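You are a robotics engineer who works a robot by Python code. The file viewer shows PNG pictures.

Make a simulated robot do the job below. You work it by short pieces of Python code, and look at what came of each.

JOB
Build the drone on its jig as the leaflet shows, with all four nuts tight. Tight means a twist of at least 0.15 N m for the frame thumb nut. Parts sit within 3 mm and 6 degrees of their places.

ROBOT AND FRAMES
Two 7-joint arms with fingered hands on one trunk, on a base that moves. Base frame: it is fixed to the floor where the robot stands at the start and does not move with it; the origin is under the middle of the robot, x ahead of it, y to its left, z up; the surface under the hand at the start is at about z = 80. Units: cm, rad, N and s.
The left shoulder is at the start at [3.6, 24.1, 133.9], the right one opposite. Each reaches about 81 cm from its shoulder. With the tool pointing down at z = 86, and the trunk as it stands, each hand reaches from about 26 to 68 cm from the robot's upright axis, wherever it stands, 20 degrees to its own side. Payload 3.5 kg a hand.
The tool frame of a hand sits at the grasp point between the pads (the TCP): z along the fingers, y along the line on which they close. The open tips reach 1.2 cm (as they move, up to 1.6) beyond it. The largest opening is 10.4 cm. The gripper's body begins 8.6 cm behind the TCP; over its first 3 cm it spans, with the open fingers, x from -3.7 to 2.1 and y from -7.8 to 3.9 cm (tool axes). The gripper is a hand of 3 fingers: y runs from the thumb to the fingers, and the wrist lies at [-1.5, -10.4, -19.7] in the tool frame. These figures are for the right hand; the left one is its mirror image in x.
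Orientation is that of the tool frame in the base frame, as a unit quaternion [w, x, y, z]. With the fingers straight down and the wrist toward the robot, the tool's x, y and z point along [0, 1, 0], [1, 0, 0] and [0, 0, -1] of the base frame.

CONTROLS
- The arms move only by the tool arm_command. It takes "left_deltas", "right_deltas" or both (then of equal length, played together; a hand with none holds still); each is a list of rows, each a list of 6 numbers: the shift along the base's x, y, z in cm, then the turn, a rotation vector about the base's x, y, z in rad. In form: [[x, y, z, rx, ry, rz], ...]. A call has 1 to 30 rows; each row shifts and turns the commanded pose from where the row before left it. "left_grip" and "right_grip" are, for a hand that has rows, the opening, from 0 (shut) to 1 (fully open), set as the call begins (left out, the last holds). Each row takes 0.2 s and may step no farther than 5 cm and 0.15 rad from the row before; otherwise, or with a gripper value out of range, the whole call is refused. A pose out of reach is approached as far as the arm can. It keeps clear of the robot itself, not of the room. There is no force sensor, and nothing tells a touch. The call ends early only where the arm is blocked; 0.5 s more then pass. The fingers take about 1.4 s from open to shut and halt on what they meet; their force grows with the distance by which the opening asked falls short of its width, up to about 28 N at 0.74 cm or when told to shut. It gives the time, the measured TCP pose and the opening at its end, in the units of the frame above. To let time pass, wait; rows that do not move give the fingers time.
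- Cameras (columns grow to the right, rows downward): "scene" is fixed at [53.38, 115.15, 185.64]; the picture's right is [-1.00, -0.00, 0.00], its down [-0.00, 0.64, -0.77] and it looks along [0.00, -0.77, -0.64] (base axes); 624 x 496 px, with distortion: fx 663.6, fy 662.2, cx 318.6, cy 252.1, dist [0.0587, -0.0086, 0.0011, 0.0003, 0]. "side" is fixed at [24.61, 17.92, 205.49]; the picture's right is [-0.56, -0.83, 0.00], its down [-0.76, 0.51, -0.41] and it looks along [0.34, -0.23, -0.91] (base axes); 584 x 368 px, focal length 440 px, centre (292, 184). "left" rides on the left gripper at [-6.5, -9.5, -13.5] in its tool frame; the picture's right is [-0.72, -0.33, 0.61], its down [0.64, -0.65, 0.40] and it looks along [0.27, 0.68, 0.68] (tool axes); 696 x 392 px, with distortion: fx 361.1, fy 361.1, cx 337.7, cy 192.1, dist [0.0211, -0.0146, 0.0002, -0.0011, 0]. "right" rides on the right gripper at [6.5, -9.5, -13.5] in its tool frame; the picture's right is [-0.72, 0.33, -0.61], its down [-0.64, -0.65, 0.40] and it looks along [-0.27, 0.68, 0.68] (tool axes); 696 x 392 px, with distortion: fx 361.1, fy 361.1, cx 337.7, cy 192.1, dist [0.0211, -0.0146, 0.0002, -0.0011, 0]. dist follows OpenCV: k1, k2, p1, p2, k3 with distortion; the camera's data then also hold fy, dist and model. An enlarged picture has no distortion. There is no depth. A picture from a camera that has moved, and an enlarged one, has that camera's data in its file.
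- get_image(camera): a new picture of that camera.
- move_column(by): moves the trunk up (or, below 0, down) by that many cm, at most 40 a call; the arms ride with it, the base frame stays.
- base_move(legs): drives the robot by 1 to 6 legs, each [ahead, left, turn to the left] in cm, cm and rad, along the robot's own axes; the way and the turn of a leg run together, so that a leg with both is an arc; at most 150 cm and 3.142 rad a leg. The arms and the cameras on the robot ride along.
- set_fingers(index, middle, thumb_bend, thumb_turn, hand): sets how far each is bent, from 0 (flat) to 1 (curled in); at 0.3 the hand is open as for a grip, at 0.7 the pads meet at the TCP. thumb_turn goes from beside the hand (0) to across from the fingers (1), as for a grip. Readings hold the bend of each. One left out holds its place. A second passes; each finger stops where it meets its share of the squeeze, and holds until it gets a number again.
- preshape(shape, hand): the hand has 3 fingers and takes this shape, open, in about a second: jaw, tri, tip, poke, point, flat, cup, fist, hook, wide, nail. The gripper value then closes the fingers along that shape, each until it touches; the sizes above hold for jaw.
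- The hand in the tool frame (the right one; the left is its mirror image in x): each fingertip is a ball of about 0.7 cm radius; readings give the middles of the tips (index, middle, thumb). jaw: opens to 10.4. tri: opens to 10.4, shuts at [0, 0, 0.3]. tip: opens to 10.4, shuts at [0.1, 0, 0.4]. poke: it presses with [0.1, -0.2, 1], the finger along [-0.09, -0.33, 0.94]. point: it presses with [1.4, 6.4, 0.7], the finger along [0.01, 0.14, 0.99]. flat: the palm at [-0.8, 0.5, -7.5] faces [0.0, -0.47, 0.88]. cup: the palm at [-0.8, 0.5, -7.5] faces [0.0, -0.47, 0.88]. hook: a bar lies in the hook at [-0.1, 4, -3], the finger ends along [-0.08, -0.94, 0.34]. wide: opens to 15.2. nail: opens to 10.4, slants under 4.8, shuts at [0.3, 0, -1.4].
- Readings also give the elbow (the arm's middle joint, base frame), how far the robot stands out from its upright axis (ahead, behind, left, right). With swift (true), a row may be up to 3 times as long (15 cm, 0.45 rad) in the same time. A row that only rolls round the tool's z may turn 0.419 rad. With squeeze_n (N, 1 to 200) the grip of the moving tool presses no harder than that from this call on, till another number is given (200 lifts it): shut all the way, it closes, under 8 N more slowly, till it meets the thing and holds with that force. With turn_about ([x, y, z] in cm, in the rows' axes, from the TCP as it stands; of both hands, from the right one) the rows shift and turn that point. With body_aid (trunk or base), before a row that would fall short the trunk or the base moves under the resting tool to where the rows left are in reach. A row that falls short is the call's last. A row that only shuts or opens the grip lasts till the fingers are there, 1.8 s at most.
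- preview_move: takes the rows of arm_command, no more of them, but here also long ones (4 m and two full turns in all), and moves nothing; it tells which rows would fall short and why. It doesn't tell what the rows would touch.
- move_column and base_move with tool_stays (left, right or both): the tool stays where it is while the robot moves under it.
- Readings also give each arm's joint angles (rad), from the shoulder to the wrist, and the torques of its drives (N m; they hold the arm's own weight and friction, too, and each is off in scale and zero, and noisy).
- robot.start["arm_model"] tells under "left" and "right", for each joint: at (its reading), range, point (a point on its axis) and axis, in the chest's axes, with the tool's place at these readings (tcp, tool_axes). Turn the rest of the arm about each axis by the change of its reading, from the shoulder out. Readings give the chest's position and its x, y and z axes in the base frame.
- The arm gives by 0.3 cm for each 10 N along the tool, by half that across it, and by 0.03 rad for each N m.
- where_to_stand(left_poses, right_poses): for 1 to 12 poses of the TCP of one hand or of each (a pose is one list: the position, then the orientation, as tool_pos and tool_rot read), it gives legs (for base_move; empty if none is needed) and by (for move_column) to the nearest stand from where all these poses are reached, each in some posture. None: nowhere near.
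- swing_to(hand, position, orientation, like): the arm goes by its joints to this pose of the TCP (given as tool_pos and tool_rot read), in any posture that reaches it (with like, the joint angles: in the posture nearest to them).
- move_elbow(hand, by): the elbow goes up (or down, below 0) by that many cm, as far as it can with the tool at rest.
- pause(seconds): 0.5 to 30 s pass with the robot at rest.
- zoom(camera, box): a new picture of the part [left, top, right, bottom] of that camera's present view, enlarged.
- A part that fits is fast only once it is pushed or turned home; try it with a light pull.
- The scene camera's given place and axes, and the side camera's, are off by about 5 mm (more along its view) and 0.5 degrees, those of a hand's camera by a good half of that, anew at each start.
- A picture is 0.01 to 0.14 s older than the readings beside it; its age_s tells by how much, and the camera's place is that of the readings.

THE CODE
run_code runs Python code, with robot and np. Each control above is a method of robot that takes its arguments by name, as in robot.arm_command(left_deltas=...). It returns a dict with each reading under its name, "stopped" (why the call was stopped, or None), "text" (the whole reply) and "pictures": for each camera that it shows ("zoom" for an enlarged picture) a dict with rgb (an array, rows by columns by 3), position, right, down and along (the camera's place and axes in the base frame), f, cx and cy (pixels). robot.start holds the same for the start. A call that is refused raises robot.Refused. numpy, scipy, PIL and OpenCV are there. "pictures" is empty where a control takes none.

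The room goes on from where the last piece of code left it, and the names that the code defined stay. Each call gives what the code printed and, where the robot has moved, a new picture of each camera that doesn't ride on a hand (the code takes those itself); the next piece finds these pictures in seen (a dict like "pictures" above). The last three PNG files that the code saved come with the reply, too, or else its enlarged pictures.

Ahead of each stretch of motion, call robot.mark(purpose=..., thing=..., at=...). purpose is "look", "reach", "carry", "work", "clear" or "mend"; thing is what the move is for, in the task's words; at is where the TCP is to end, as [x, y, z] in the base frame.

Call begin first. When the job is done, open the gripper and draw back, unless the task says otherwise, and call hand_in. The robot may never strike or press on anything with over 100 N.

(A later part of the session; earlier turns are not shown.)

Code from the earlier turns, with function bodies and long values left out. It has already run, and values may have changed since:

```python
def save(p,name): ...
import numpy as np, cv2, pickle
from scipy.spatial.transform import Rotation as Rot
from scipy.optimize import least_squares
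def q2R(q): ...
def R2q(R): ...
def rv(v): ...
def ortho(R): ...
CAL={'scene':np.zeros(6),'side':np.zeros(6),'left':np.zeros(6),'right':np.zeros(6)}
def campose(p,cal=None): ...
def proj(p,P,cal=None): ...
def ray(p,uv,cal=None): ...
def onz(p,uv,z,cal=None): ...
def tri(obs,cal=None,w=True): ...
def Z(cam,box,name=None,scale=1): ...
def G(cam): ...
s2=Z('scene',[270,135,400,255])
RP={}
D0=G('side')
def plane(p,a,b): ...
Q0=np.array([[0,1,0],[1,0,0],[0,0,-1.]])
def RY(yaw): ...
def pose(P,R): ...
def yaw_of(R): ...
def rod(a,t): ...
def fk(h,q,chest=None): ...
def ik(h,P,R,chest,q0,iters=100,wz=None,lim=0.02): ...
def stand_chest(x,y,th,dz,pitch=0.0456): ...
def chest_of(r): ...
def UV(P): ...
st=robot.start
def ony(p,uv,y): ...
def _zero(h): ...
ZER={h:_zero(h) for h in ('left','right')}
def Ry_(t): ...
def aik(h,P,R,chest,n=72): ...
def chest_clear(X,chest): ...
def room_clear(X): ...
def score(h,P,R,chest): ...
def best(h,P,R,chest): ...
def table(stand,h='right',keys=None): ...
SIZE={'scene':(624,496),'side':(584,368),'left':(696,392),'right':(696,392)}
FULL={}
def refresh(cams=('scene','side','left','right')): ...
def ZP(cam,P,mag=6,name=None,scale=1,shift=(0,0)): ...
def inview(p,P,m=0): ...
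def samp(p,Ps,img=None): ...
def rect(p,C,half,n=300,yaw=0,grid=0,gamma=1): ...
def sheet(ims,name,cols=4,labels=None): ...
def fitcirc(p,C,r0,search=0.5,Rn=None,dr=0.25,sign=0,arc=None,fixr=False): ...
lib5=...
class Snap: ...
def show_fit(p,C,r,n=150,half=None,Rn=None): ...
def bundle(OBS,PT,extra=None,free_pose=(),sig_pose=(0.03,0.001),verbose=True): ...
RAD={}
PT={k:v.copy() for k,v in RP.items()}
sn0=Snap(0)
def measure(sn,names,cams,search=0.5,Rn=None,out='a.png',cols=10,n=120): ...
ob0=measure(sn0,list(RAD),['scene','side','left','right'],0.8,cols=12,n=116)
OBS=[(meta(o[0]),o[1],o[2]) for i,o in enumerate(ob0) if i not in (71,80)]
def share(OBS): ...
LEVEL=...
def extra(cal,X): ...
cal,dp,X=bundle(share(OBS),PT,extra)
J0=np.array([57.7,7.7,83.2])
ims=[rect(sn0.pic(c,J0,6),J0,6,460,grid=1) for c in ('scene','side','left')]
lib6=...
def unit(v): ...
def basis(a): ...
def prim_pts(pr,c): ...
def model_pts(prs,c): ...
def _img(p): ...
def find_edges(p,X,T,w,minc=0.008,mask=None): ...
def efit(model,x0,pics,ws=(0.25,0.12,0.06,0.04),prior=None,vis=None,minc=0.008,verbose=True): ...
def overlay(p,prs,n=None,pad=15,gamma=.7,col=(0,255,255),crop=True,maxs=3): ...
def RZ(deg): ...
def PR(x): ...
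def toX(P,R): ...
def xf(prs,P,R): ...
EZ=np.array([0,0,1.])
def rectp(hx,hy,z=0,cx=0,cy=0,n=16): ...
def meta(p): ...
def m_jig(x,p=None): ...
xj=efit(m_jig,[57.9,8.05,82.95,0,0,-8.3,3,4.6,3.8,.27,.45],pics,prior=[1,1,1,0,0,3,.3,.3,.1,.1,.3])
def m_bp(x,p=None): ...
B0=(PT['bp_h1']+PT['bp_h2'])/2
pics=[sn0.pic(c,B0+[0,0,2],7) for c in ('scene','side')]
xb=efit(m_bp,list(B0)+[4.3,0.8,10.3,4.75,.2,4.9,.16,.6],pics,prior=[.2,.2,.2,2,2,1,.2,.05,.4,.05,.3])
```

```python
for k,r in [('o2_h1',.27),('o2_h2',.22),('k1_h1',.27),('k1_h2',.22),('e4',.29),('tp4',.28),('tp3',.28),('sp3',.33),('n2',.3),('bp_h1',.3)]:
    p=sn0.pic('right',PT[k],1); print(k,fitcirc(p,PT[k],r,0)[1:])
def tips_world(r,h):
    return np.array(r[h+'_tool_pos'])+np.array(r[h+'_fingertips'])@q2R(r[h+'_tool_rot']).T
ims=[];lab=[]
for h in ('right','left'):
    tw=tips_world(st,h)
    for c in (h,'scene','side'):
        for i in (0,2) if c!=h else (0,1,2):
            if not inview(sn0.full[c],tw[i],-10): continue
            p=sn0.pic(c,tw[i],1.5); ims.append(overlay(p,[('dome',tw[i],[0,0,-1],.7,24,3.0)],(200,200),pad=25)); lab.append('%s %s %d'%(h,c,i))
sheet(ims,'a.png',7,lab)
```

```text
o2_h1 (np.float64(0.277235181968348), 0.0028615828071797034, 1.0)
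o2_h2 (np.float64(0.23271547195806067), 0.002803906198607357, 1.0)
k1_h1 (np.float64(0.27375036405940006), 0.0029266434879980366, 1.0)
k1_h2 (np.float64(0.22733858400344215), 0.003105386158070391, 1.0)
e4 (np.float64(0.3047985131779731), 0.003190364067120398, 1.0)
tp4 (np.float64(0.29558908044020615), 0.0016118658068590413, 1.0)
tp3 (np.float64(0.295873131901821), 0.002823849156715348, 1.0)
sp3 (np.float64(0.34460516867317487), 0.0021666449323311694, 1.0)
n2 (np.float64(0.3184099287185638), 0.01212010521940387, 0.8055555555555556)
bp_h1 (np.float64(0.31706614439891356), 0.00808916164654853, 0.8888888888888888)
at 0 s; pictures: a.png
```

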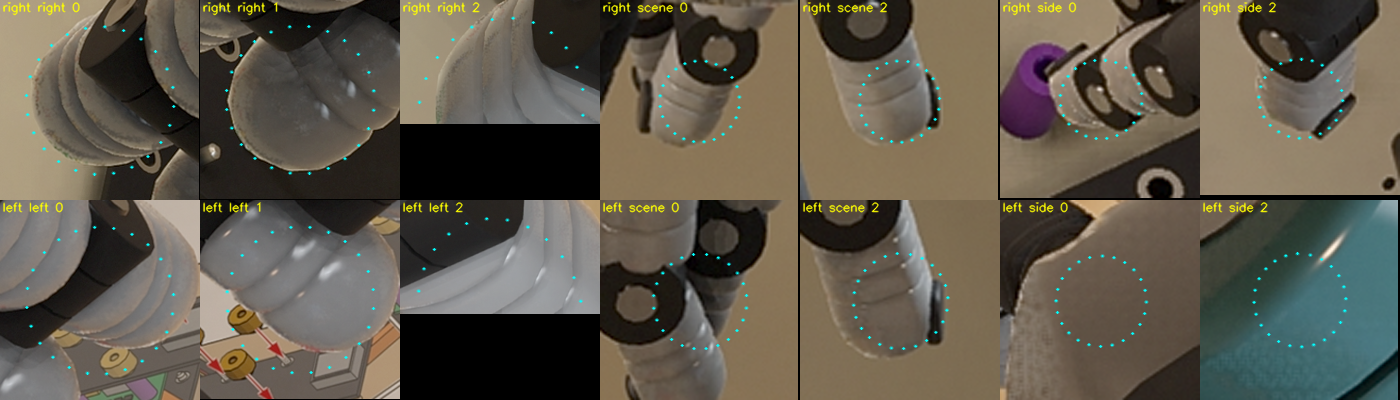

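```python
J=np.array([57.837,8.109,83.0]); JYAW=-8.2
def tool_cam(h,r,p):
    R=q2R(r[h+'_tool_rot']); Rc,c=campose(p,{h:np.zeros(6)}); return R.T@Rc,R.T@(c-r[h+'_tool_pos'])
TC={h:tool_cam(h,st,sn0.full[h]) for h in('left','right')}
print(TC)
print('chest front from side cam',[onz(D0,uv,z) for uv in [(330+600/4.6,220+605/4.6),(330+810/4.6,220+582/4.6)] for z in (110,125,139)])
stand=(13,-2,15,-20); ch=stand_chest(*stand,pitch=0.1)
ch=(ch[0],ch[1]+ch[0][:,0]*2)
out=[]
Rtc,ptc=TC['left']
for az in (125,135,145):
  for dist in (36,42):
    el=28; tgt=J+[0,0,4]; Cw=tgt+dist*np.array([np.cos(np.radians(el))*np.cos(np.radians(az)),np.cos(np.radians(el))*np.sin(np.radians(az)),np.sin(np.radians(el))])
    dc=unit([(535-337.7)/361,(170-192)/361,1]); dt=Rtc@dc; dw=unit(tgt-Cw)
    a=np.cross(dt,dw); R0_=rv(unit(a)*np.arccos(dt@dw))
    for roll in range(0,360,15):
        R=rv(dw*np.radians(roll))@R0_; P=Cw-R@ptc
        s,d,b=best('left',P,R,ch)
        tp=P+np.array(st['left_fingertips'])@R.T
        if s>3 and tp[:,2].min()>93: out.append((az,dist,roll,round(s,1),round(d),P.round(0),tp.round(0).tolist(),(P+R@ZER['left'][2]).round(0),b[1].round(0),round(np.degrees(Rot.from_matrix(R@RY(15).T).magnitude()))))
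for o in out:
    if o[-1]<75: print(*o)
```

```text
{'left': (array([[-0.719,  0.641,  0.271],
       [-0.325, -0.654,  0.683],
       [ 0.615,  0.403,  0.678]]), array([ -6.729,  -9.431, -13.554])), 'right': (array([[-0.72 , -0.64 , -0.268],
       [ 0.326, -0.653,  0.684],
       [-0.613,  0.405,  0.678]]), array([  6.39,  -9.5 , -13.4 ]))}
chest front from side cam [array([ 10.202, -13.678, 110.   ]), array([ 12.472,  -8.756, 125.   ]), array([ 14.592,  -4.163, 139.   ]), array([  5.686, -22.057, 110.   ]), array([  8.665, -15.821, 125.   ]), array([ 11.446, -10.001, 139.   ])]
125 36 60 17.5 37 [55. 28. 98.] [[58.0, 23.0, 101.0], [59.0, 24.0, 101.0], [52.0, 31.0, 95.0]] [ 43.  43. 109.] [ 17.  53. 112.] 71
125 42 15 15.8 37 [49. 34. 95.] [[54.0, 32.0, 97.0], [55.0, 33.0, 96.0], [44.0, 35.0, 93.0]] [ 37.  49. 107.] [11. 48. 97.] 49
125 42 30 17.2 37 [51. 34. 97.] [[55.0, 31.0, 99.0], [56.0, 32.0, 99.0], [46.0, 35.0, 94.0]] [ 39.  49. 108.] [ 12.  50. 101.] 53
125 42 45 18.4 37 [52. 33. 99.] [[55.0, 30.0, 102.0], [57.0, 31.0, 101.0], [48.0, 36.0, 96.0]] [ 39.  48. 110.] [ 13.  50. 101.] 61
125 42 60 19.8 37 [ 52.  32. 101.] [[55.0, 28.0, 104.0], [56.0, 29.0, 104.0], [49.0, 36.0, 98.0]] [ 40.  47. 112.] [ 12.  53. 113.] 71
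135 36 75 17.3 30 [52. 27. 97.] [[55.0, 24.0, 100.0], [57.0, 25.0, 100.0], [48.0, 30.0, 94.0]] [ 37.  40. 108.] [ 12.  50. 101.] 59
135 36 90 18.9 30 [52. 26. 99.] [[55.0, 22.0, 102.0], [56.0, 23.0, 103.0], [49.0, 30.0, 96.0]] [ 37.  39. 110.] [ 13.  51. 104.] 69
135 42 45 18.6 30 [46. 32. 96.] [[51.0, 31.0, 98.0], [52.0, 32.0, 97.0], [40.0, 33.0, 94.0]] [ 31.  45. 108.] [ 6. 46. 96.] 45
135 42 60 19.7 30 [47. 32. 98.] [[52.0, 29.0, 101.0], [52.0, 31.0, 100.0], [42.0, 33.0, 95.0]] [ 32.  44. 109.] [ 8. 47. 96.] 50
135 42 75 21.1 30 [ 48.  31. 100.] [[52.0, 28.0, 103.0], [53.0, 29.0, 103.0], [44.0, 34.0, 97.0]] [ 33.  44. 111.] [  8.  49. 100.] 59
135 42 90 22.6 29 [ 48.  30. 102.] [[51.0, 26.0, 105.0], [52.0, 27.0, 105.0], [45.0, 34.0, 99.0]] [ 33.  43. 113.] [  9.  51. 102.] 69
145 36 90 16.6 24 [48. 26. 97.] [[53.0, 24.0, 100.0], [53.0, 25.0, 100.0], [44.0, 28.0, 94.0]] [ 31.  36. 108.] [11. 41. 90.] 49
at 0 s; pictures: none, as the robot has not moved
```

```python
lib7=r'''
from scipy.spatial.transform import Slerp
LOG=[]
class St: r=robot.start
def cur(h): return np.array(St.r[h+'_tool_pos'],float),q2R(St.r[h+'_tool_rot'])
def timeline(P0,R0,wps,sm=2.0):
    """wps: (P,R[,cm per row[,rad per row]]); gives fine samples"""
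    ts=[0];Ps=[P0];Rs=[R0]
    for w in wps:
        P=np.array(w[0],float); R=Rs[-1] if w[1] is None else w[1]; v=w[2] if len(w)>2 else 4.2; om=w[3] if len(w)>3 else 0.13
        a=Rot.from_matrix(R@Rs[-1].T).magnitude(); ts.append(ts[-1]+max(np.linalg.norm(P-Ps[-1])/v,a/om,0.05)); Ps.append(P); Rs.append(R)
    return np.array(ts),np.array(Ps),Rs
def mkrows(P0,R0,wps,n=None,sm=2.0):
    ts,Ps,Rs=timeline(P0,R0,wps); T=ts[-1]; n=n or int(np.ceil(T+sm-1e-6)); sl=Slerp(ts,Rot.from_matrix(np.array(Rs)))
    k=T/max(n-sm,1e-6); rows=[]; Pp,Rp=P0,R0; poses=[]
    for i in range(1,n+1):
        t=np.clip((i-np.linspace(0,sm,21))*k,0,T)
        P=np.array([np.interp(t,ts,Ps[:,j]).mean() for j in range(3)]); R=sl(t).mean().as_matrix()
        rows.append([float(x) for x in np.r_[P-Pp,Rot.from_matrix(R@Rp.T).as_rotvec()]]); Pp,Rp=P,R; poses.append((P,R))
    return rows,poses
def sim(h,poses,q0=None,chest=None):
    q=np.array(St.r[h+'_joint angles'] if q0 is None else q0); chest=chest or chest_of(St.r); out=[]
    for P,R in poses:
        q,e=ik(h,P,R,chest,q); out.append(np.r_[q,fk(h,q,chest)[2][3],e])
    return np.array(out)
def rep(h='right',r=None):
    r=r or St.r; P=np.array(r[h+'_tool_pos']); R=q2R(r[h+'_tool_rot']); E=np.array(r[h+'_elbow'])
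    print(h[0],'t=%.1f'%r['time_s'],P,'tilt/yaw',toX(P,R@Q0.T)[3:].round(2),'w',r[h+'_width'],'q',np.round(r[h+'_joint angles'],2),'elb',E.round(0),'clr %.0f'%room_clear(E),'STOP '+str(r['stopped']) if r.get('stopped') else '')
def upd(r,tag=''):
    if 'right_tool_pos' in r: St.r=r; LOG.append((tag,{k:v for k,v in r.items() if k not in('pictures',)}))
    known=set(robot.start)|{'pictures'}
    ex={k:v for k,v in r.items() if k not in known}
    if ex: print('  extra:',ex)
    return r
def send(h,rows,grip=None,quiet=False,**kw):
    a={h+'_deltas':rows}
    if grip is not None: a[h+'_grip']=float(np.clip(grip,0,1))
    r=upd(robot.arm_command(**a,**kw),'arm')
    if not quiet or r.get('stopped'): rep(h)
    return r
def go(h,wps,grip=None,sm=2.0,n=None,check=True,**kw):
    P0,R0=cur(h); rows,poses=mkrows(P0,R0,wps,n,sm)
    if len(rows)>30: raise ValueError('too many rows %d'%len(rows))
    if check:
        t=robot.preview_move(**{h+'_deltas':rows})['text']
        if not t.startswith('every row'): raise ValueError(t)
    return send(h,rows,grip,**kw)
def mark(purpose,thing,at): robot.mark(purpose=purpose,thing=thing,at=[round(float(x),1) for x in at])
'''
open('lib7.py','w').write(lib7); exec(lib7)
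def obs_pose(az,dist,el,tgt,uv=(535,170),wrist_up=None,ref=None):
    Cw=tgt+dist*np.array([np.cos(np.radians(el))*np.cos(np.radians(az)),np.cos(np.radians(el))*np.sin(np.radians(az)),np.sin(np.radians(el))])
    Rtc,ptc=TC['left']; dt=Rtc@unit([(uv[0]-337.7)/361,(uv[1]-192)/361,1]); dw=unit(tgt-Cw)
    R0_=rv(unit(np.cross(dt,dw))*np.arccos(dt@dw)); c=[]
    for roll in range(0,360,2):
        R=rv(dw*np.radians(roll))@R0_; c.append((Rot.from_matrix(R@ref.T).magnitude(),roll,R))
    m,roll,R=min(c,key=lambda t:t[0]); R=rv(dw*np.radians(wrist_up or 0))@R
    return Cw-R@ptc,R
PL,RL=obs_pose(138,43,28,J+[0,0,4],wrist_up=25,ref=RY(0))
print(PL,toX(PL,RL@Q0.T),PL+np.array(st['left_fingertips'])@RL.T,PL+RL@ZER['left'][2])
# in the robot's present frame
Rb=RZ(15); PLr=Rb.T@(PL-[13,-2,0])+[0,0,20]; RLr=Rb.T@RL
print(PLr,best('left',PLr,RLr,chest_of(st))[:2])
rowsR,posesR=mkrows(*cur('right'),[((46,-27,111),RY(0)),((56,-28,118),RY(-3))],n=10)
print(sim('right',posesR).round(2))
rowsL,posesL=mkrows(*cur('left'),[(PLr,RLr)],n=12); print(sim('left',posesL).round(2)[::3])
rowsR,posesR=mkrows(*cur('right'),[((46,-27,111),RY(0)),((56,-28,118),RY(-3))],n=12)
print(robot.preview_move(left_deltas=rowsL,right_deltas=rowsR)['text'])
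```

```text
[ 45.943  31.1   100.424] [ 45.943  31.1   100.424 -19.064 -26.256 -30.26 ] [[ 50.077  28.138 103.302]
 [ 51.019  29.515 103.177]
 [ 41.71   33.52   97.094]] [ 30.458  42.93  111.414]
[ 40.387  23.446 120.424] (np.float64(23.19720621483261), np.float64(28.976692627575538))
[[  0.13   0.97  -0.05   2.18   0.75  -1.38   0.53   8.04 -48.83 117.01   0.  ]
 [  0.24   0.94  -0.13   2.19   0.73  -1.45   0.56   9.95 -48.15 116.63   0.  ]
 [  0.37   0.88  -0.22   2.19   0.7   -1.54   0.6   12.65 -46.94 116.17   0.  ]
 [  0.49   0.82  -0.3    2.18   0.67  -1.63   0.63  15.38 -45.44 115.89   0.  ]
 [  0.6    0.76  -0.36   2.14   0.66  -1.69   0.63  17.94 -44.03 116.11   0.  ]
 [  0.7    0.71  -0.39   2.06   0.66  -1.72   0.61  20.19 -42.96 116.91   0.  ]
 [  0.8    0.68  -0.41   1.95   0.66  -1.73   0.58  22.26 -42.02 118.04   0.  ]
 [  0.9    0.64  -0.44   1.84   0.65  -1.73   0.54  24.19 -41.01 119.38   0.  ]
 [  0.97   0.61  -0.45   1.75   0.64  -1.73   0.52  25.54 -40.23 120.49   0.  ]
 [  0.99   0.6   -0.46   1.72   0.64  -1.73   0.51  26.   -39.95 120.91   0.  ]]
[[  1.29   0.26  -0.95   1.93   0.69  -1.99   1.14  32.41  29.51 125.85   0.  ]
 [  1.13   0.56  -0.83   2.24   0.75  -1.75   0.99  28.21  38.29 123.14   0.  ]
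 [  0.85   0.95  -0.59   2.41   0.92  -1.27   0.72  18.87  47.72 122.52   0.  ]
 [  0.4    1.48  -0.37   2.36   1.38  -0.47   0.21   7.5   54.02 131.32   0.  ]]
every row is in reach
left fingertips at the last pose, as now bent (base frame): [[43.6, 19.5, 123.3], [44.9, 20.6, 123.2], [36.9, 26.8, 117.1]]
right fingertips at the last pose, as now bent (base frame): [[61.8, -27.7, 117.7], [61.8, -29.4, 117.6], [50.1, -27.7, 117.8]]
at 0 s; pictures: scene, side
```

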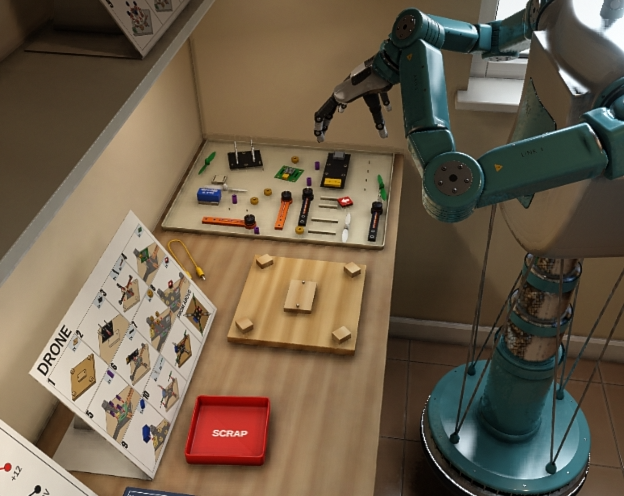

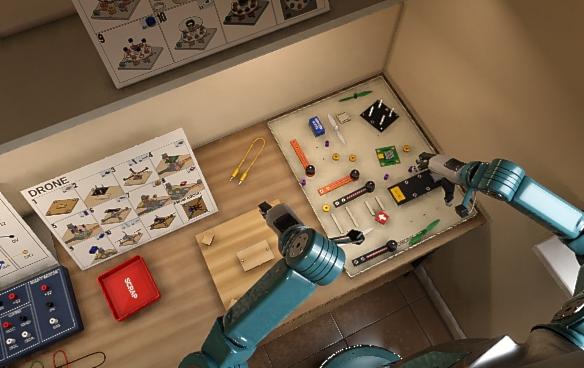

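```python
mark('reach','bottom plate',(75,-49.5,84))
r=upd(robot.arm_command(left_deltas=rowsL,right_deltas=rowsR,left_grip=0.1,right_grip=0.72)); rep('right'); rep('left')
print(r['text'])
```

```text
extra: {"left joints allow a turn about the tool's z of": [0.0, 0.0], "right joints allow a turn about the tool's z of": [2.094, -1.745]}
r t=3.0 [ 56.03 -27.82 117.98] tilt/yaw [ 0.08 -0.08 -2.75] w 7.43 q [ 0.99  0.59 -0.46  1.71  0.63 -1.73  0.5 ] elb [ 26. -39. 120.] clr 17 
l t=3.0 [ 40.19  23.32 120.4 ] tilt/yaw [-25.08 -20.51 -45.2 ] w 1.19 q [ 0.65  1.64 -0.73  2.31  2.   -0.26 -0.45] elb [  5.  54. 135.] clr 62 
time_s: 3.0
left_tool_pos: [40.19, 23.32, 120.4]
left_tool_rot: [0.267, 0.888, 0.366, 0.081]
left_width: 1.19
left_shape: jaw
left_bend: [0.66, 0.66, 0.65, 1.0]
left_fingertips: [[-0.57, 1.12, 0.44], [1.1, 1.24, 0.36], [-0.02, -1.34, 0.38]]
left_joint angles: [0.648, 1.641, -0.728, 2.307, 2.0, -0.262, -0.447]
left_joint torques: [6.44, 7.6, 5.83, 0.25, 0.33, 0.82, 0.07]
left_elbow: [5.17, 54.2, 135.15]
right_tool_pos: [56.03, -27.82, 117.98]
right_tool_rot: [0.0, 0.724, 0.69, 0.001]
right_width: 7.43
right_shape: jaw
right_bend: [0.42, 0.41, 0.42, 0.99]
right_fingertips: [[0.61, 4.38, 0.4], [-1.13, 4.44, 0.35], [-0.01, -4.45, 0.31]]
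right_joint angles: [0.991, 0.586, -0.456, 1.712, 0.634, -1.728, 0.497]
right_joint torques: [12.67, 2.96, 3.95, 3.16, -0.26, 0.6, 0.07]
right_elbow: [25.92, -39.43, 120.45]
left joints allow a turn about the tool's z of: [0.0, 0.0]
right joints allow a turn about the tool's z of: [2.094, -1.745]
trunk travel left (down, up): [-43.4, 32.0]
robot x, y, heading: [-0.09, -0.11, 0.001]
stands out: [63.3, 24.0, 61.0, 47.2]
chest position: [1.71, 0.02, 133.91]
chest axes: [[0.999, 0.0, -0.0457], [0.0, 1.0, 0.0], [0.0457, 0.0, 0.999]]
at 3 s; pictures: scene, side
```

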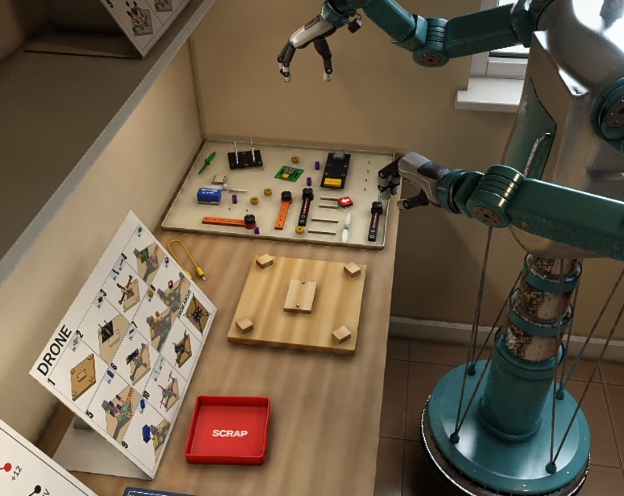

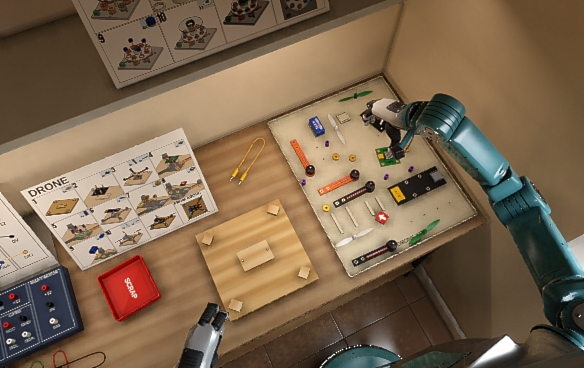

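```python
sn1=Snap(1); RS={0:st,1:St.r}
for h in('left','right'): print(tool_cam(h,St.r,sn1.full[h]))
for k in RAD:
    if k[0]=='n': RAD[k]=1.07
    if k[:2]=='sp': RAD[k]=.645
    if k.endswith('_h1') and k[0] in 'ok': RAD[k]=.475
    if k.endswith('_h2') and k[0] in 'ok': RAD[k]=.43
    if k[0]=='e' or k[:2]=='tp': RAD[k]=.495
def harvest(sn,names,cams,search=0.3,tol=0.3,out=None):
    ob=measure(sn,names,cams,search,out=out,cols=12,n=100); good=[]
    for p,k,uv,r,rms,ok in ob:
        if ok>0.85 and abs(r/RAD[k]-1)<0.05 and rms<0.02: good.append((meta(p),k,uv))
    print('kept',len(good),'of',len(ob)); return good
PT['sp4']=onz(s2,(476/2,228/2),82.33); RAD['sp4']=.645
g=harvest(sn1,list(RAD),['left','right'],0.5,out='a.png'); OBS+=g
OBS+=harvest(sn1,['sp4'],['scene','side'],0.3)
cal,dp,X=bundle(share(OBS),PT,extra,free_pose=True); 
for c in cal: print(c,cal[c])
print(dp); print(X['tp1'],X['o1_h1'])
sheet([sn1.full['left']['rgb'],sn1.full['right']['rgb']],'b.png',2)
```

```text
(array([[-0.717,  0.643,  0.269],
       [-0.329, -0.652,  0.683],
       [ 0.615,  0.401,  0.679]]), array([ -6.479,  -9.323, -13.581]))
(array([[-0.719, -0.641, -0.269],
       [ 0.327, -0.654,  0.682],
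       [-0.613,  0.403,  0.68 ]]), array([  6.321,  -9.465, -13.454]))
kept 36 of 40
kept 2 of 2
{('scene', 0): (25, 0.006), ('side', 0): (25, 0.003), ('left', 0): (11, 0.006), ('right', 0): (21, 0.004), ('left', 1): (23, 0.005), ('right', 1): (13, 0.004), ('scene', 1): (1, 0.012), ('side', 1): (1, 0.006)}
scene [ 0.212 -0.241  0.348 -0.002 -0.001  0.004]
side [ 0.193 -0.144  0.026 -0.003  0.001  0.005]
left [-0.07   0.016 -0.411 -0.002 -0.001  0.003]
right [-0.25  -0.036 -0.038  0.    -0.003 -0.001]
{('left', 0): array([ 0.003, -0.002, -0.003, -0.   ,  0.   ,  0.001]), ('left', 1): array([-0.004,  0.002,  0.   ,  0.   , -0.   , -0.001]), ('right', 0): array([ 0.017,  0.009, -0.005, -0.001,  0.   , -0.001]), ('right', 1): array([-0.021, -0.01 ,  0.005,  0.001, -0.   ,  0.001])}
[ 50.778 -47.844  81.485] [ 82.817 -22.351  81.285]
at 3 s; pictures: a.png, b.png
```

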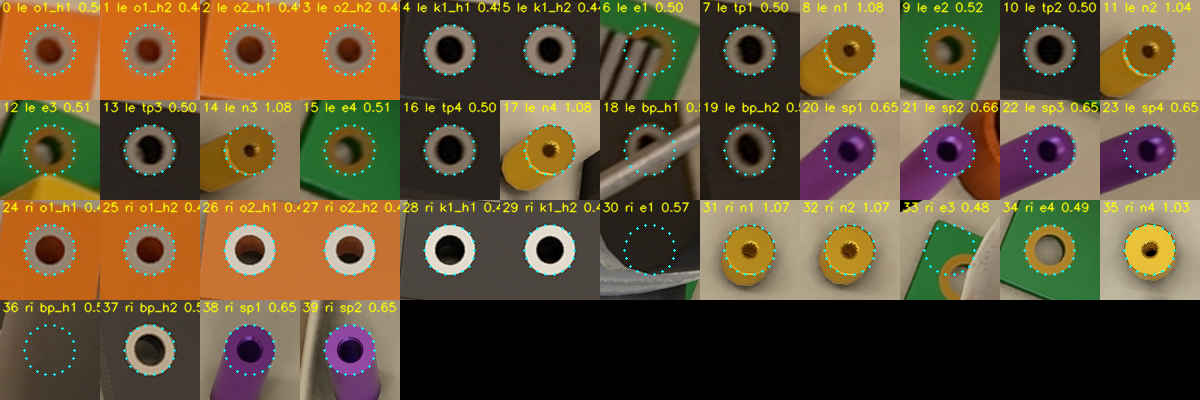

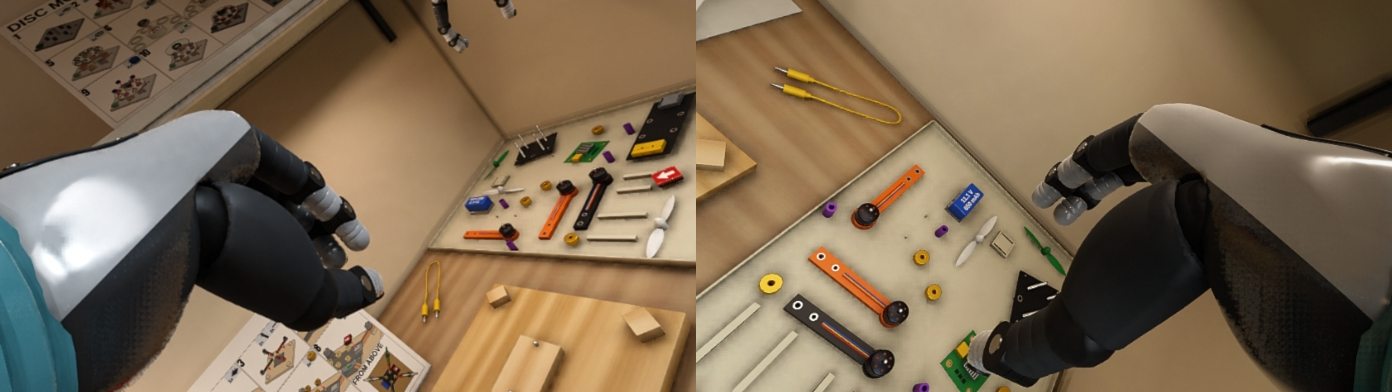

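```python
CAL.update(cal); PT.update(X)
mark('reach','bottom plate',(56,-28,98))
r=upd(robot.move_column(by=-20)); rep('right'); rep('left')
for k in ('trunk travel left (down, up)','robot x, y, heading','stands out','chest position','chest axes'): print(k,r[k])
```

```text
r t=6.1 [ 56.   -27.92  97.98] tilt/yaw [ 0.16 -0.17 -3.24] w 7.43 q [ 0.99  0.59 -0.31  1.95  0.61 -1.88  0.52] elb [ 29. -40.  98.] clr 12 
l t=6.1 [ 40.46  23.48 100.46] tilt/yaw [-24.87 -20.43 -45.2 ] w 1.19 q [ 1.12  1.81 -1.11  2.46  2.21 -0.2  -0.66] elb [  6.  54. 117.] clr 49 
trunk travel left (down, up) [-23.4, 52.0]
robot x, y, heading [-0.1, -0.11, 0.001]
stands out [63.2, 24.0, 60.8, 47.5]
chest position [6.62, 0.04, 114.07]
chest axes [[0.9826, 0.0, -0.1858], [0.0, 1.0, 0.0], [0.1858, 0.0, 0.9826]]
at 6 s; pictures: scene, side
```

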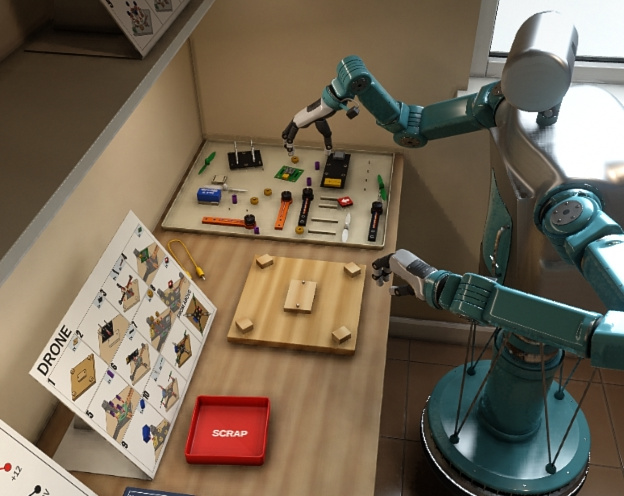

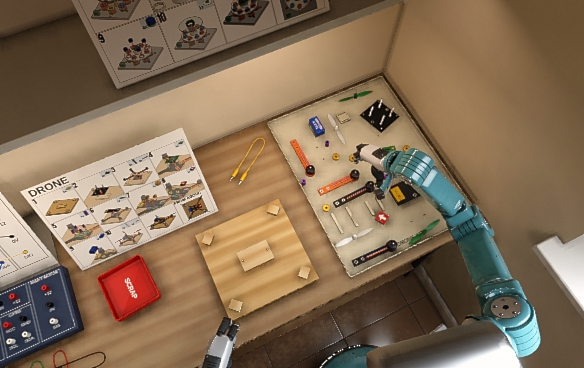

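```python
def stand_chest(x,y,th,dz):
    pitch=np.interp(dz,[-40,-20,0,32],[0.45,0.187,0.0456,0.0]); Rz=RZ(th)
    return (Rz@rv([0,pitch,0]),np.array([x,y,0])+Rz@np.array([36*np.sin(pitch),0,134+dz]))
def JP(x,y,z=0): return J+RZ(JYAW)@np.array([x,y,z],float)
def armdir(a): d=PT[a+'_h2']-PT[a+'_h1']; return unit(d*[1,1,0])
AP={a:PT[a+'_h1']+armdir(a)*6 for a in('o1','o2','k1','k2')}
r6=(3.394+6)/2**.5
REQ={'bp':((75.1,-49.5,84),10),'bpJ':(JP(0,2.4,4),-8),'o2':(AP['o2'],-7),'o2J':(JP(r6,-r6,1),37),'o1':(AP['o1'],82),'o1J':(JP(-r6,-r6,1),127),
 'k1':(AP['k1'],-6),'k1J':(JP(r6,r6,7),127),'k2a':(AP['k2'],170),'k2b':(AP['k2'],-10),'k2J':(JP(-r6,r6,1),37),'k1a':(AP['k1'],174),'esc':((62.3,-44.7,81),-22),'J':(JP(0,0,7),-8),
 'n3':((60.8,-51,81),0),'sp4':((54.3,-46.4,81),0),'tp':((49,-45.2,81),-8),'fc':((46.8,-29.5,81),112),'bat':((83.3,-31.5,82),-8),'g1':((86.3,-49.8,81),-10),'w1':((79.6,-36.8,81),82),'w2':((46.8,-19,81),-8),'g2':((36.4,-37.2,81),-20)}
print(' '*18,' '.join('%4s'%k for k in REQ))
for stand in [(13,-2,15,-20),(10,-2,15,-20),(10,0,20,-20),(10,2,15,-20),(8,0,15,-20),(8,0,25,-20),(5,0,20,-20),(12,0,10,-20),(10,0,20,-10),(10,0,20,0),(3,0,15,-15)]:
    ch=stand_chest(*stand); print('%18s'%str(stand),' '.join('%4.0f'%best('right',np.array(P),RY(y),ch)[0] for P,y in REQ.values()))
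```

```text
bp  bpJ   o2  o2J   o1  o1J   k1  k1J  k2a  k2b  k2J  k1a  esc    J   n3  sp4   tp   fc  bat   g1   w1   w2   g2
 (13, -2, 15, -20)    3    9    9   12   10   12   -9   11    7   -9   10    9    9   10    2    5    7    7   10    6   -9   -9   -9
 (10, -2, 15, -20)    3    9    8   12   10   12    8    6    7   -9   12    9    9   10    2    5    7    7   10   -9   -9   -9   -9
  (10, 0, 20, -20)    3   10    9   12   10   12    9   15   10   -9   12    8    9   10    2    5    7    9   10   -9   -9   -9   -9
  (10, 2, 15, -20)    3   11    9   12   10   12    9   12    8   -9   11    8    9   10    2    5    7    9   10   -9   -9   -9   -9
   (8, 0, 15, -20)    3   11    9   12    5   12    9    4    7   -9   12    8    9   11    2    5    7    8   10   -9   -9   -9   -9
   (8, 0, 25, -20)    3   10    9   12   10   12    9   16   10   -9   12    8    9    9    2    5    7    9   10   -9   -9   -9   -9
   (5, 0, 20, -20)    3   11    9   12   -9   12    9    2    9   -9   12    8    9   10    2    5    7    9   10   -9   -9   -9   -9
  (12, 0, 10, -20)    3    8    7   12   10   12    8    8    7   -9   10    9    8    9    2    5    7    7   10   -9   -9   -9   -9
  (10, 0, 20, -10)    3   11    9   12   -9   12    8    3   10   -9   12    9    9   10    2    5    7    7   10   -9   -9    9    5
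    (10, 0, 20, 0)   -9   12    9   12   -9   12    9   -9   10    9   12    5    9   12    2    5    7    9   -9   -9   -9    9    7
   (3, 0, 15, -15)   -9   11    9   12   -9   12    5   -9   10   -9   12    8    9   12    2    5    7    7   -9   -9   -9    8    9
at 6 s; pictures: none, as the robot has not moved
```

```python
mark('reach','bottom plate',(72,-7,98))
r=upd(robot.base_move(legs=[[10.0,-1.65,0.349]])); rep('right'); rep('left')
for k in ('robot x, y, heading','stands out','chest position','chest axes'): print(k,r[k])
sn2=Snap(2); RS[2]=St.r
for h in('left','right'): print(tool_cam(h,St.r,sn2.full[h])[1])
g=harvest(sn2,list(RAD),['left','right'],0.7,out='a.png')
for c in('left','right'): print(c,[ (o[1],(onz(o[0],o[2],PT[o[1]][2])-PT[o[1]])[:2].round(2).tolist()) for o in g if o[0]['cam']==c][:8])
sheet([sn2.full['left']['rgb'],sn2.full['right']['rgb']],'b.png',2)
```

```text
r t=7.8 [72.28 -6.81 97.95] tilt/yaw [ 0.25 -0.04 17.09] w 7.43 q [ 1.    0.59 -0.31  1.95  0.61 -1.88  0.52] elb [ 51. -27.  98.] clr 12 
l t=7.8 [ 39.88  36.04 100.42] tilt/yaw [-16.27 -27.82 -25.07] w 1.19 q [ 1.12  1.81 -1.11  2.46  2.21 -0.2  -0.66] elb [ -3.  53. 117.] clr 56 
robot x, y, heading [10.22, 0.45, 0.354]
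stands out [63.2, 24.0, 60.9, 47.4]
chest position [16.37, 2.5, 114.08]
chest axes [[0.9224, 0.3384, -0.1859], [-0.3444, 0.9388, 0.0], [0.1746, 0.064, 0.9826]]
[ -6.365  -9.404 -13.387]
[  6.418  -9.482 -13.424]
kept 6 of 10
left [('o2_h1', [-0.11, 0.47]), ('o2_h2', [-0.1, 0.46]), ('n1', [-0.18, 0.58]), ('sp1', [-0.2, 0.56]), ('sp2', [-0.16, 0.47])]
right [('o1_h2', [0.06, 0.03])]
at 8 s; pictures: scene, side, a.png, b.png
```

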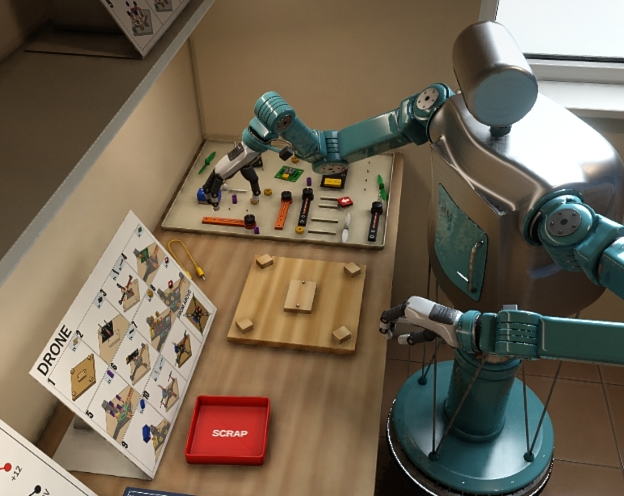

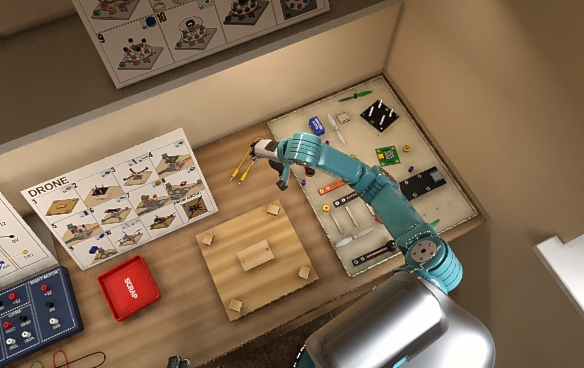

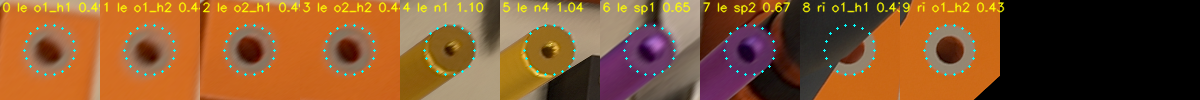

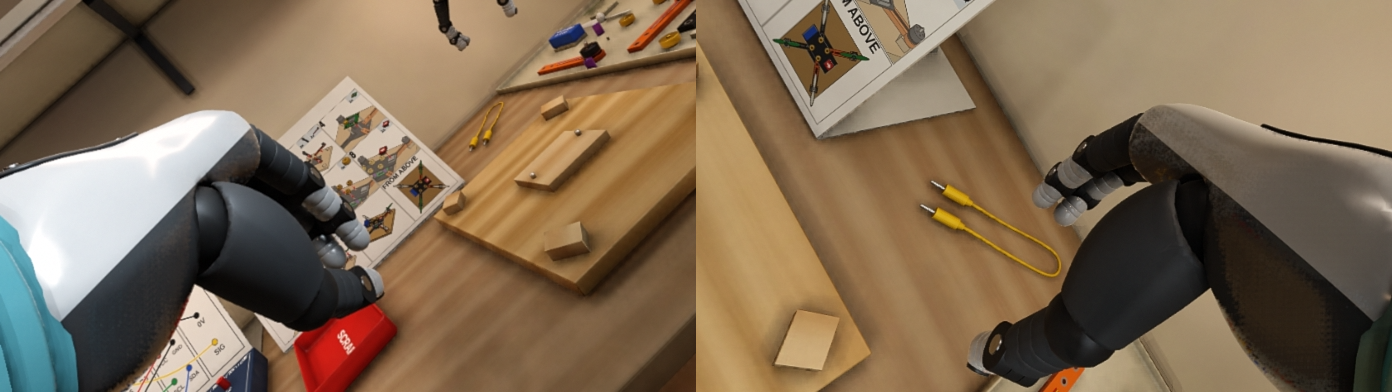

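```python
OBS+=g
a=Z('right',[45,0,200,110])['rgb']; b=Z('left',[300,80,470,260])['rgb']
sheet([a,b],'a.png',2)
ch=chest_of(St.r)
for y in (-53,-8,37): print(y,best('right',JP(0,0,5),RY(y),ch))
B0=(PT['bp_h1']+PT['bp_h2'])/2
rows,poses=mkrows(*cur('right'),[(B0+[0,0,14],RY(-34.6)),(B0+[0,0,4],None),(B0+[0,0,14],None),(JP(0,0,12),RY(-53)),(JP(0,0,4.5),None)])
s=sim('right',poses); print(np.c_[np.array([p for p,R in poses]),s,room_clear(s[:,7:10]),chest_clear(s[:,7:10],ch)][::2].round(2))
```

```text
-53 (np.float64(7.616184839174331), np.float64(42.73283512649191), (array([ 2.071,  0.053, -2.127,  1.695, -1.514,  1.626, -0.335]), array([ 53.66 ,  -8.538, 121.585]), np.float64(13.69214455058908), np.float64(16.224873742675328), np.float64(0.38080924195871657)))
-8 (np.float64(9.453708144841958), np.float64(34.96373662801161), (array([ 2.003,  0.308, -2.032,  2.055,  1.091, -1.534,  2.304]), array([ 55.978, -15.712, 119.638]), np.float64(12.630881823879765), np.float64(16.224873742675328), np.float64(0.47268540724209784)))
37 (np.float64(13.570878800111924), np.float64(31.743915615737517), (array([ 1.835,  0.657, -1.878,  2.19 ,  0.804, -1.177,  1.459]), array([ 56.078, -25.855, 114.814]), np.float64(13.570878800111924), np.float64(16.224873742675328), np.float64(0.6876503430746046)))
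[[ 72.35  -7.88  97.88   0.97   0.61  -0.29   1.96   0.61  -1.88   0.52  50.79 -28.17  97.87   0.    11.87  29.47]
 [ 72.82 -14.96  97.43   0.86   0.73  -0.15   1.99   0.64  -1.87   0.54  48.68 -32.47  97.73   0.    11.73  31.27]
 [ 73.37 -23.1   96.9    0.71   0.86   0.03   1.97   0.66  -1.82   0.55  45.89 -36.64  98.05   0.    12.05  33.06]
 [ 73.91 -31.25  96.38   0.56   0.94   0.22   1.89   0.65  -1.76   0.53  43.34 -39.56  98.62   0.    12.62  34.36]
 [ 74.46 -39.4   95.85   0.46   0.99   0.38   1.75   0.62  -1.7    0.49  41.72 -41.29  99.32   0.    13.32  35.2 ]
 [ 75.   -47.55  95.33   0.43   1.04   0.46   1.54   0.57  -1.61   0.45  41.27 -42.36 100.57   0.    14.57  35.89]
 [ 75.29 -51.75  91.1    0.39   1.01   0.49   1.4    0.51  -1.47   0.43  40.67 -42.16  99.59   0.    13.59  35.6 ]
 [ 75.29 -51.76  87.73   0.35   0.96   0.5    1.38   0.49  -1.4    0.43  40.03 -41.57  98.11   0.    12.11  34.98]
 [ 74.94 -50.57  94.14   0.42   1.04   0.48   1.46   0.53  -1.57   0.47  41.11 -42.47 100.57   0.    14.57  35.94]
 [ 72.91 -43.6   95.05   0.4    0.98   0.44   1.74   0.47  -1.77   0.67  40.89 -41.51  98.8    0.    12.8   35.15]
 [ 70.62 -35.75  95.04   0.46   0.91   0.28   1.98   0.41  -1.97   0.88  41.88 -39.7   97.3    0.    11.3   34.03]
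 [ 68.33 -27.89  95.04   0.72   1.23  -0.32   2.13   0.74  -1.96   1.5   43.55 -43.14 105.72   0.    15.34  36.9 ]
 [ 66.04 -20.04  95.03   1.55   1.19  -1.29   2.2    0.96  -1.98   1.96  48.5  -40.13 111.67   0.    19.01  35.64]
 [ 63.75 -12.18  95.02   1.98   0.92  -1.79   2.17   1.21  -1.93   2.35  53.11 -33.35 117.6    0.    26.37  32.33]
 [ 61.46  -4.33  95.01   1.98   0.62  -1.79   2.06   1.36  -1.97   2.58  55.82 -24.99 118.92   0.    32.92  28.24]
 [ 59.17   3.53  95.     1.97   0.34  -1.78   1.87   1.47  -1.98   2.71  56.11 -16.44 119.4    0.    33.4   23.95]
 [ 57.85   8.07  91.55   1.89   0.17  -1.8    1.71   1.45  -1.95   2.77  55.51 -11.38 117.16   0.    31.16  21.8 ]
 [ 57.84   8.11  87.5    1.82   0.16  -1.86   1.69   1.39  -1.9    2.79  55.55 -10.87 114.89   0.    28.89  22.03]]
at 8 s; pictures: a.png
```

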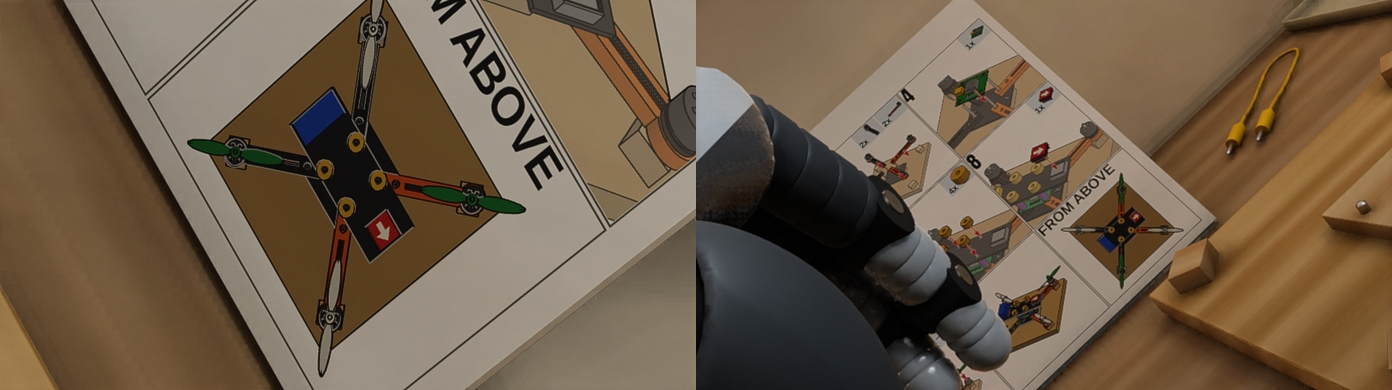

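```python
def pv(h,wps,full=False):
    P,R=cur(h); rows=[]
    for w in wps:
        R2=R if w[1] is None else w[1]; rows.append([float(x) for x in np.r_[np.array(w[0])-P,Rot.from_matrix(R2@R.T).as_rotvec()]]); P,R=np.array(w[0],float),R2
    t=robot.preview_move(**{h+'_deltas':rows})['text']; print(t if full else t.split('\n')[0]); return t.startswith('every')
pv('right',[(B0+[0,0,14],RY(-34.6)),(B0+[0,0,4],None),(B0+[0,0,14],None),(JP(0,0,12),RY(-53)),(JP(0,0,4.5),None)])
pv('right',[(B0+[0,0,14],RY(-34.6)),(B0+[0,0,4],None),(B0+[0,0,14],None),(JP(0,0,12),RY(-8)),(JP(0,0,4.5),None)])
pv('right',[(B0+[0,0,14],RY(-34.6)),(B0+[0,0,4],None),(B0+[0,0,14],None),((66,-20,95),RY(45)),(JP(0,0,12),RY(127)),(JP(0,0,4.5),None)])
cal,dp,X=bundle(share(OBS),PT,extra,free_pose=True,sig_pose=(0.015,0.0005)); 
for c in cal: print(c,cal[c])
print({k:v.round(3).tolist() for k,v in dp.items()}); print(X['tp1'],X['o1_h1'],np.linalg.norm(X['tp1']-X['tp4'])/2**.5)
```

```text
every row is in reach
every row is in reach
every row is in reach
{('scene', 0): (25, 0.006), ('side', 0): (25, 0.003), ('left', 0): (11, 0.006), ('right', 0): (21, 0.004), ('left', 1): (23, 0.006), ('right', 1): (13, 0.004), ('scene', 1): (1, 0.012), ('side', 1): (1, 0.005), ('left', 2): (5, 0.007), ('right', 2): (1, 0.0)}
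scene [ 0.146 -0.332 -0.137 -0.002 -0.001  0.004]
side [ 0.221 -0.191 -0.319 -0.003 -0.     0.005]
left [-0.228 -0.053 -0.516 -0.002 -0.001  0.003]
right [-0.156 -0.105 -0.106  0.001 -0.003 -0.   ]
{('left', 0): [0.007, 0.005, 0.007, -0.001, 0.0, 0.001], ('left', 1): [-0.015, 0.012, 0.004, -0.0, -0.001, -0.0], ('left', 2): [0.007, -0.019, -0.013, 0.001, 0.001, -0.001], ('right', 0): [0.008, 0.022, 0.004, -0.001, 0.0, -0.001], ('right', 1): [-0.008, -0.021, -0.005, 0.001, -0.0, 0.001], ('right', 2): [-0.001, -0.002, 0.001, 0.0, -0.0, 0.0]}
[ 50.86  -47.89   81.537] [ 82.983 -22.349  81.346] 4.801383942568388
at 8 s; pictures: scene, side
```

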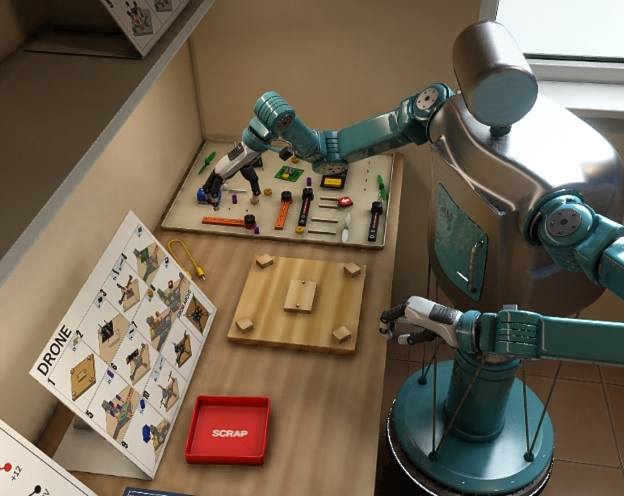

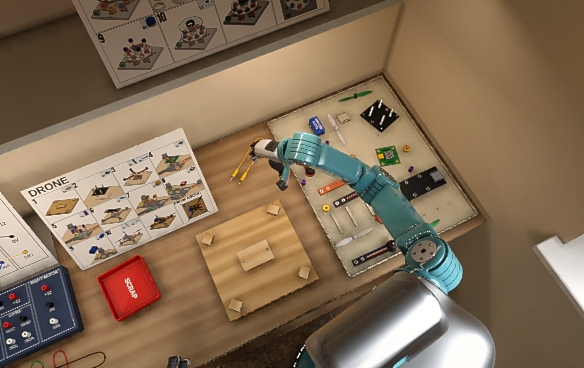

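```python
CAL.update(cal); PT.update(X)
def m_bp(x,p=None,pins=True):
    P,R=PR(x); o=rectp(4.8,4.8)
    for s in (1,-1): o+=[('circ',(0,s*3.8,0.02),EZ,.52)]
    for a in (1,-1):
        for b in (1,-1):
            o+=[('cyl',(a*2.4,b*2.4,0.2),(a*2.4,b*2.4,4.55),.24,12),('dome',(a*2.4,b*2.4,4.83-.24),EZ,.24,8)]
            if pins: o+=[('cyl',(a*3.956,b*3.956,0.05),(a*3.956,b*3.956,.55),.19,4),('dome',(a*3.956,b*3.956,.55),EZ,.19,8)]
    return xf(o,P,R)
B0=(PT['bp_h1']+PT['bp_h2'])/2
xb=efit(m_bp,list(B0)+[4.1,0.8,10.4],[sn0.pic(c,B0+[0,0,2],7) for c in ('scene','side')],prior=[.2,.2,.2,2,2,1])
Pb,Rb=PR(xb); Rg=Rb@RZ(-45)@Q0; Pg=Pb+Rb@[0,0,4.2]
mark('reach','bottom plate',Pg)
r=upd(robot.preshape(shape='tip',hand='right')); print(r['right_fingertips'],r['right_width'],r['right_bend'])
PLc,RLc=cur('left')
rowsR,posesR=mkrows(*cur('right'),[(Pg+Rb@[0,0,8]+[-.5,5,0],Rg),(Pg+Rb@[0,0,4],Rg,2.5)])
rowsL,_=mkrows(PLc,RLc,[(PLc+[6,-5,0],None)],n=len(rowsR))
r=upd(robot.arm_command(left_deltas=rowsL,right_deltas=rowsR,right_grip=0.87)); rep('right'); rep('left'); print(Pg+Rb@[0,0,4],r['right_fingertips'],r['right_bend'])
sn3=Snap(3); RS[3]=St.r
sheet([sn3.full['right']['rgb'],ZP('scene',Pg+[0,0,3],4)['rgb']],'a.png',2)
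```

```text
fit [ 75.436 -51.83   81.074   4.181   0.74   10.413] sd [0.005 0.01  0.01  0.072 0.087 0.056] ['scene 247/304', 'side 257/304']
[[-0.04, 5.74, 0.29], [-0.94, -0.29, -4.46], [0.03, -5.86, 0.21]] 9.55 [0.31, 0.92, 0.33, 0.98]
  extra: {"left joints allow a turn about the tool's z of": [0.0, -0.175], "right joints allow a turn about the tool's z of": [1.396, -1.047]}
r t=12.5 [ 75.39 -52.36  89.49] tilt/yaw [  3.98   0.79 -34.66] w 9.3 q [ 0.33  1.1   0.42  1.29  0.68 -1.38  0.48] elb [ 40. -44. 102.] clr 14 
l t=12.5 [ 45.81  31.09 100.31] tilt/yaw [-16.27 -27.82 -25.07] w 1.19 q [ 0.74  1.39 -0.6   2.45  1.14 -0.48  0.38] elb [  5.  56. 109.] clr 44 
[ 75.542 -52.427  89.252] [[-0.01, 4.84, 0.56], [-0.88, -0.41, -4.68], [-0.02, -5.26, 0.33]] [0.36, 0.93, 0.35, 0.98]
at 12 s; pictures: scene, side, a.png
```

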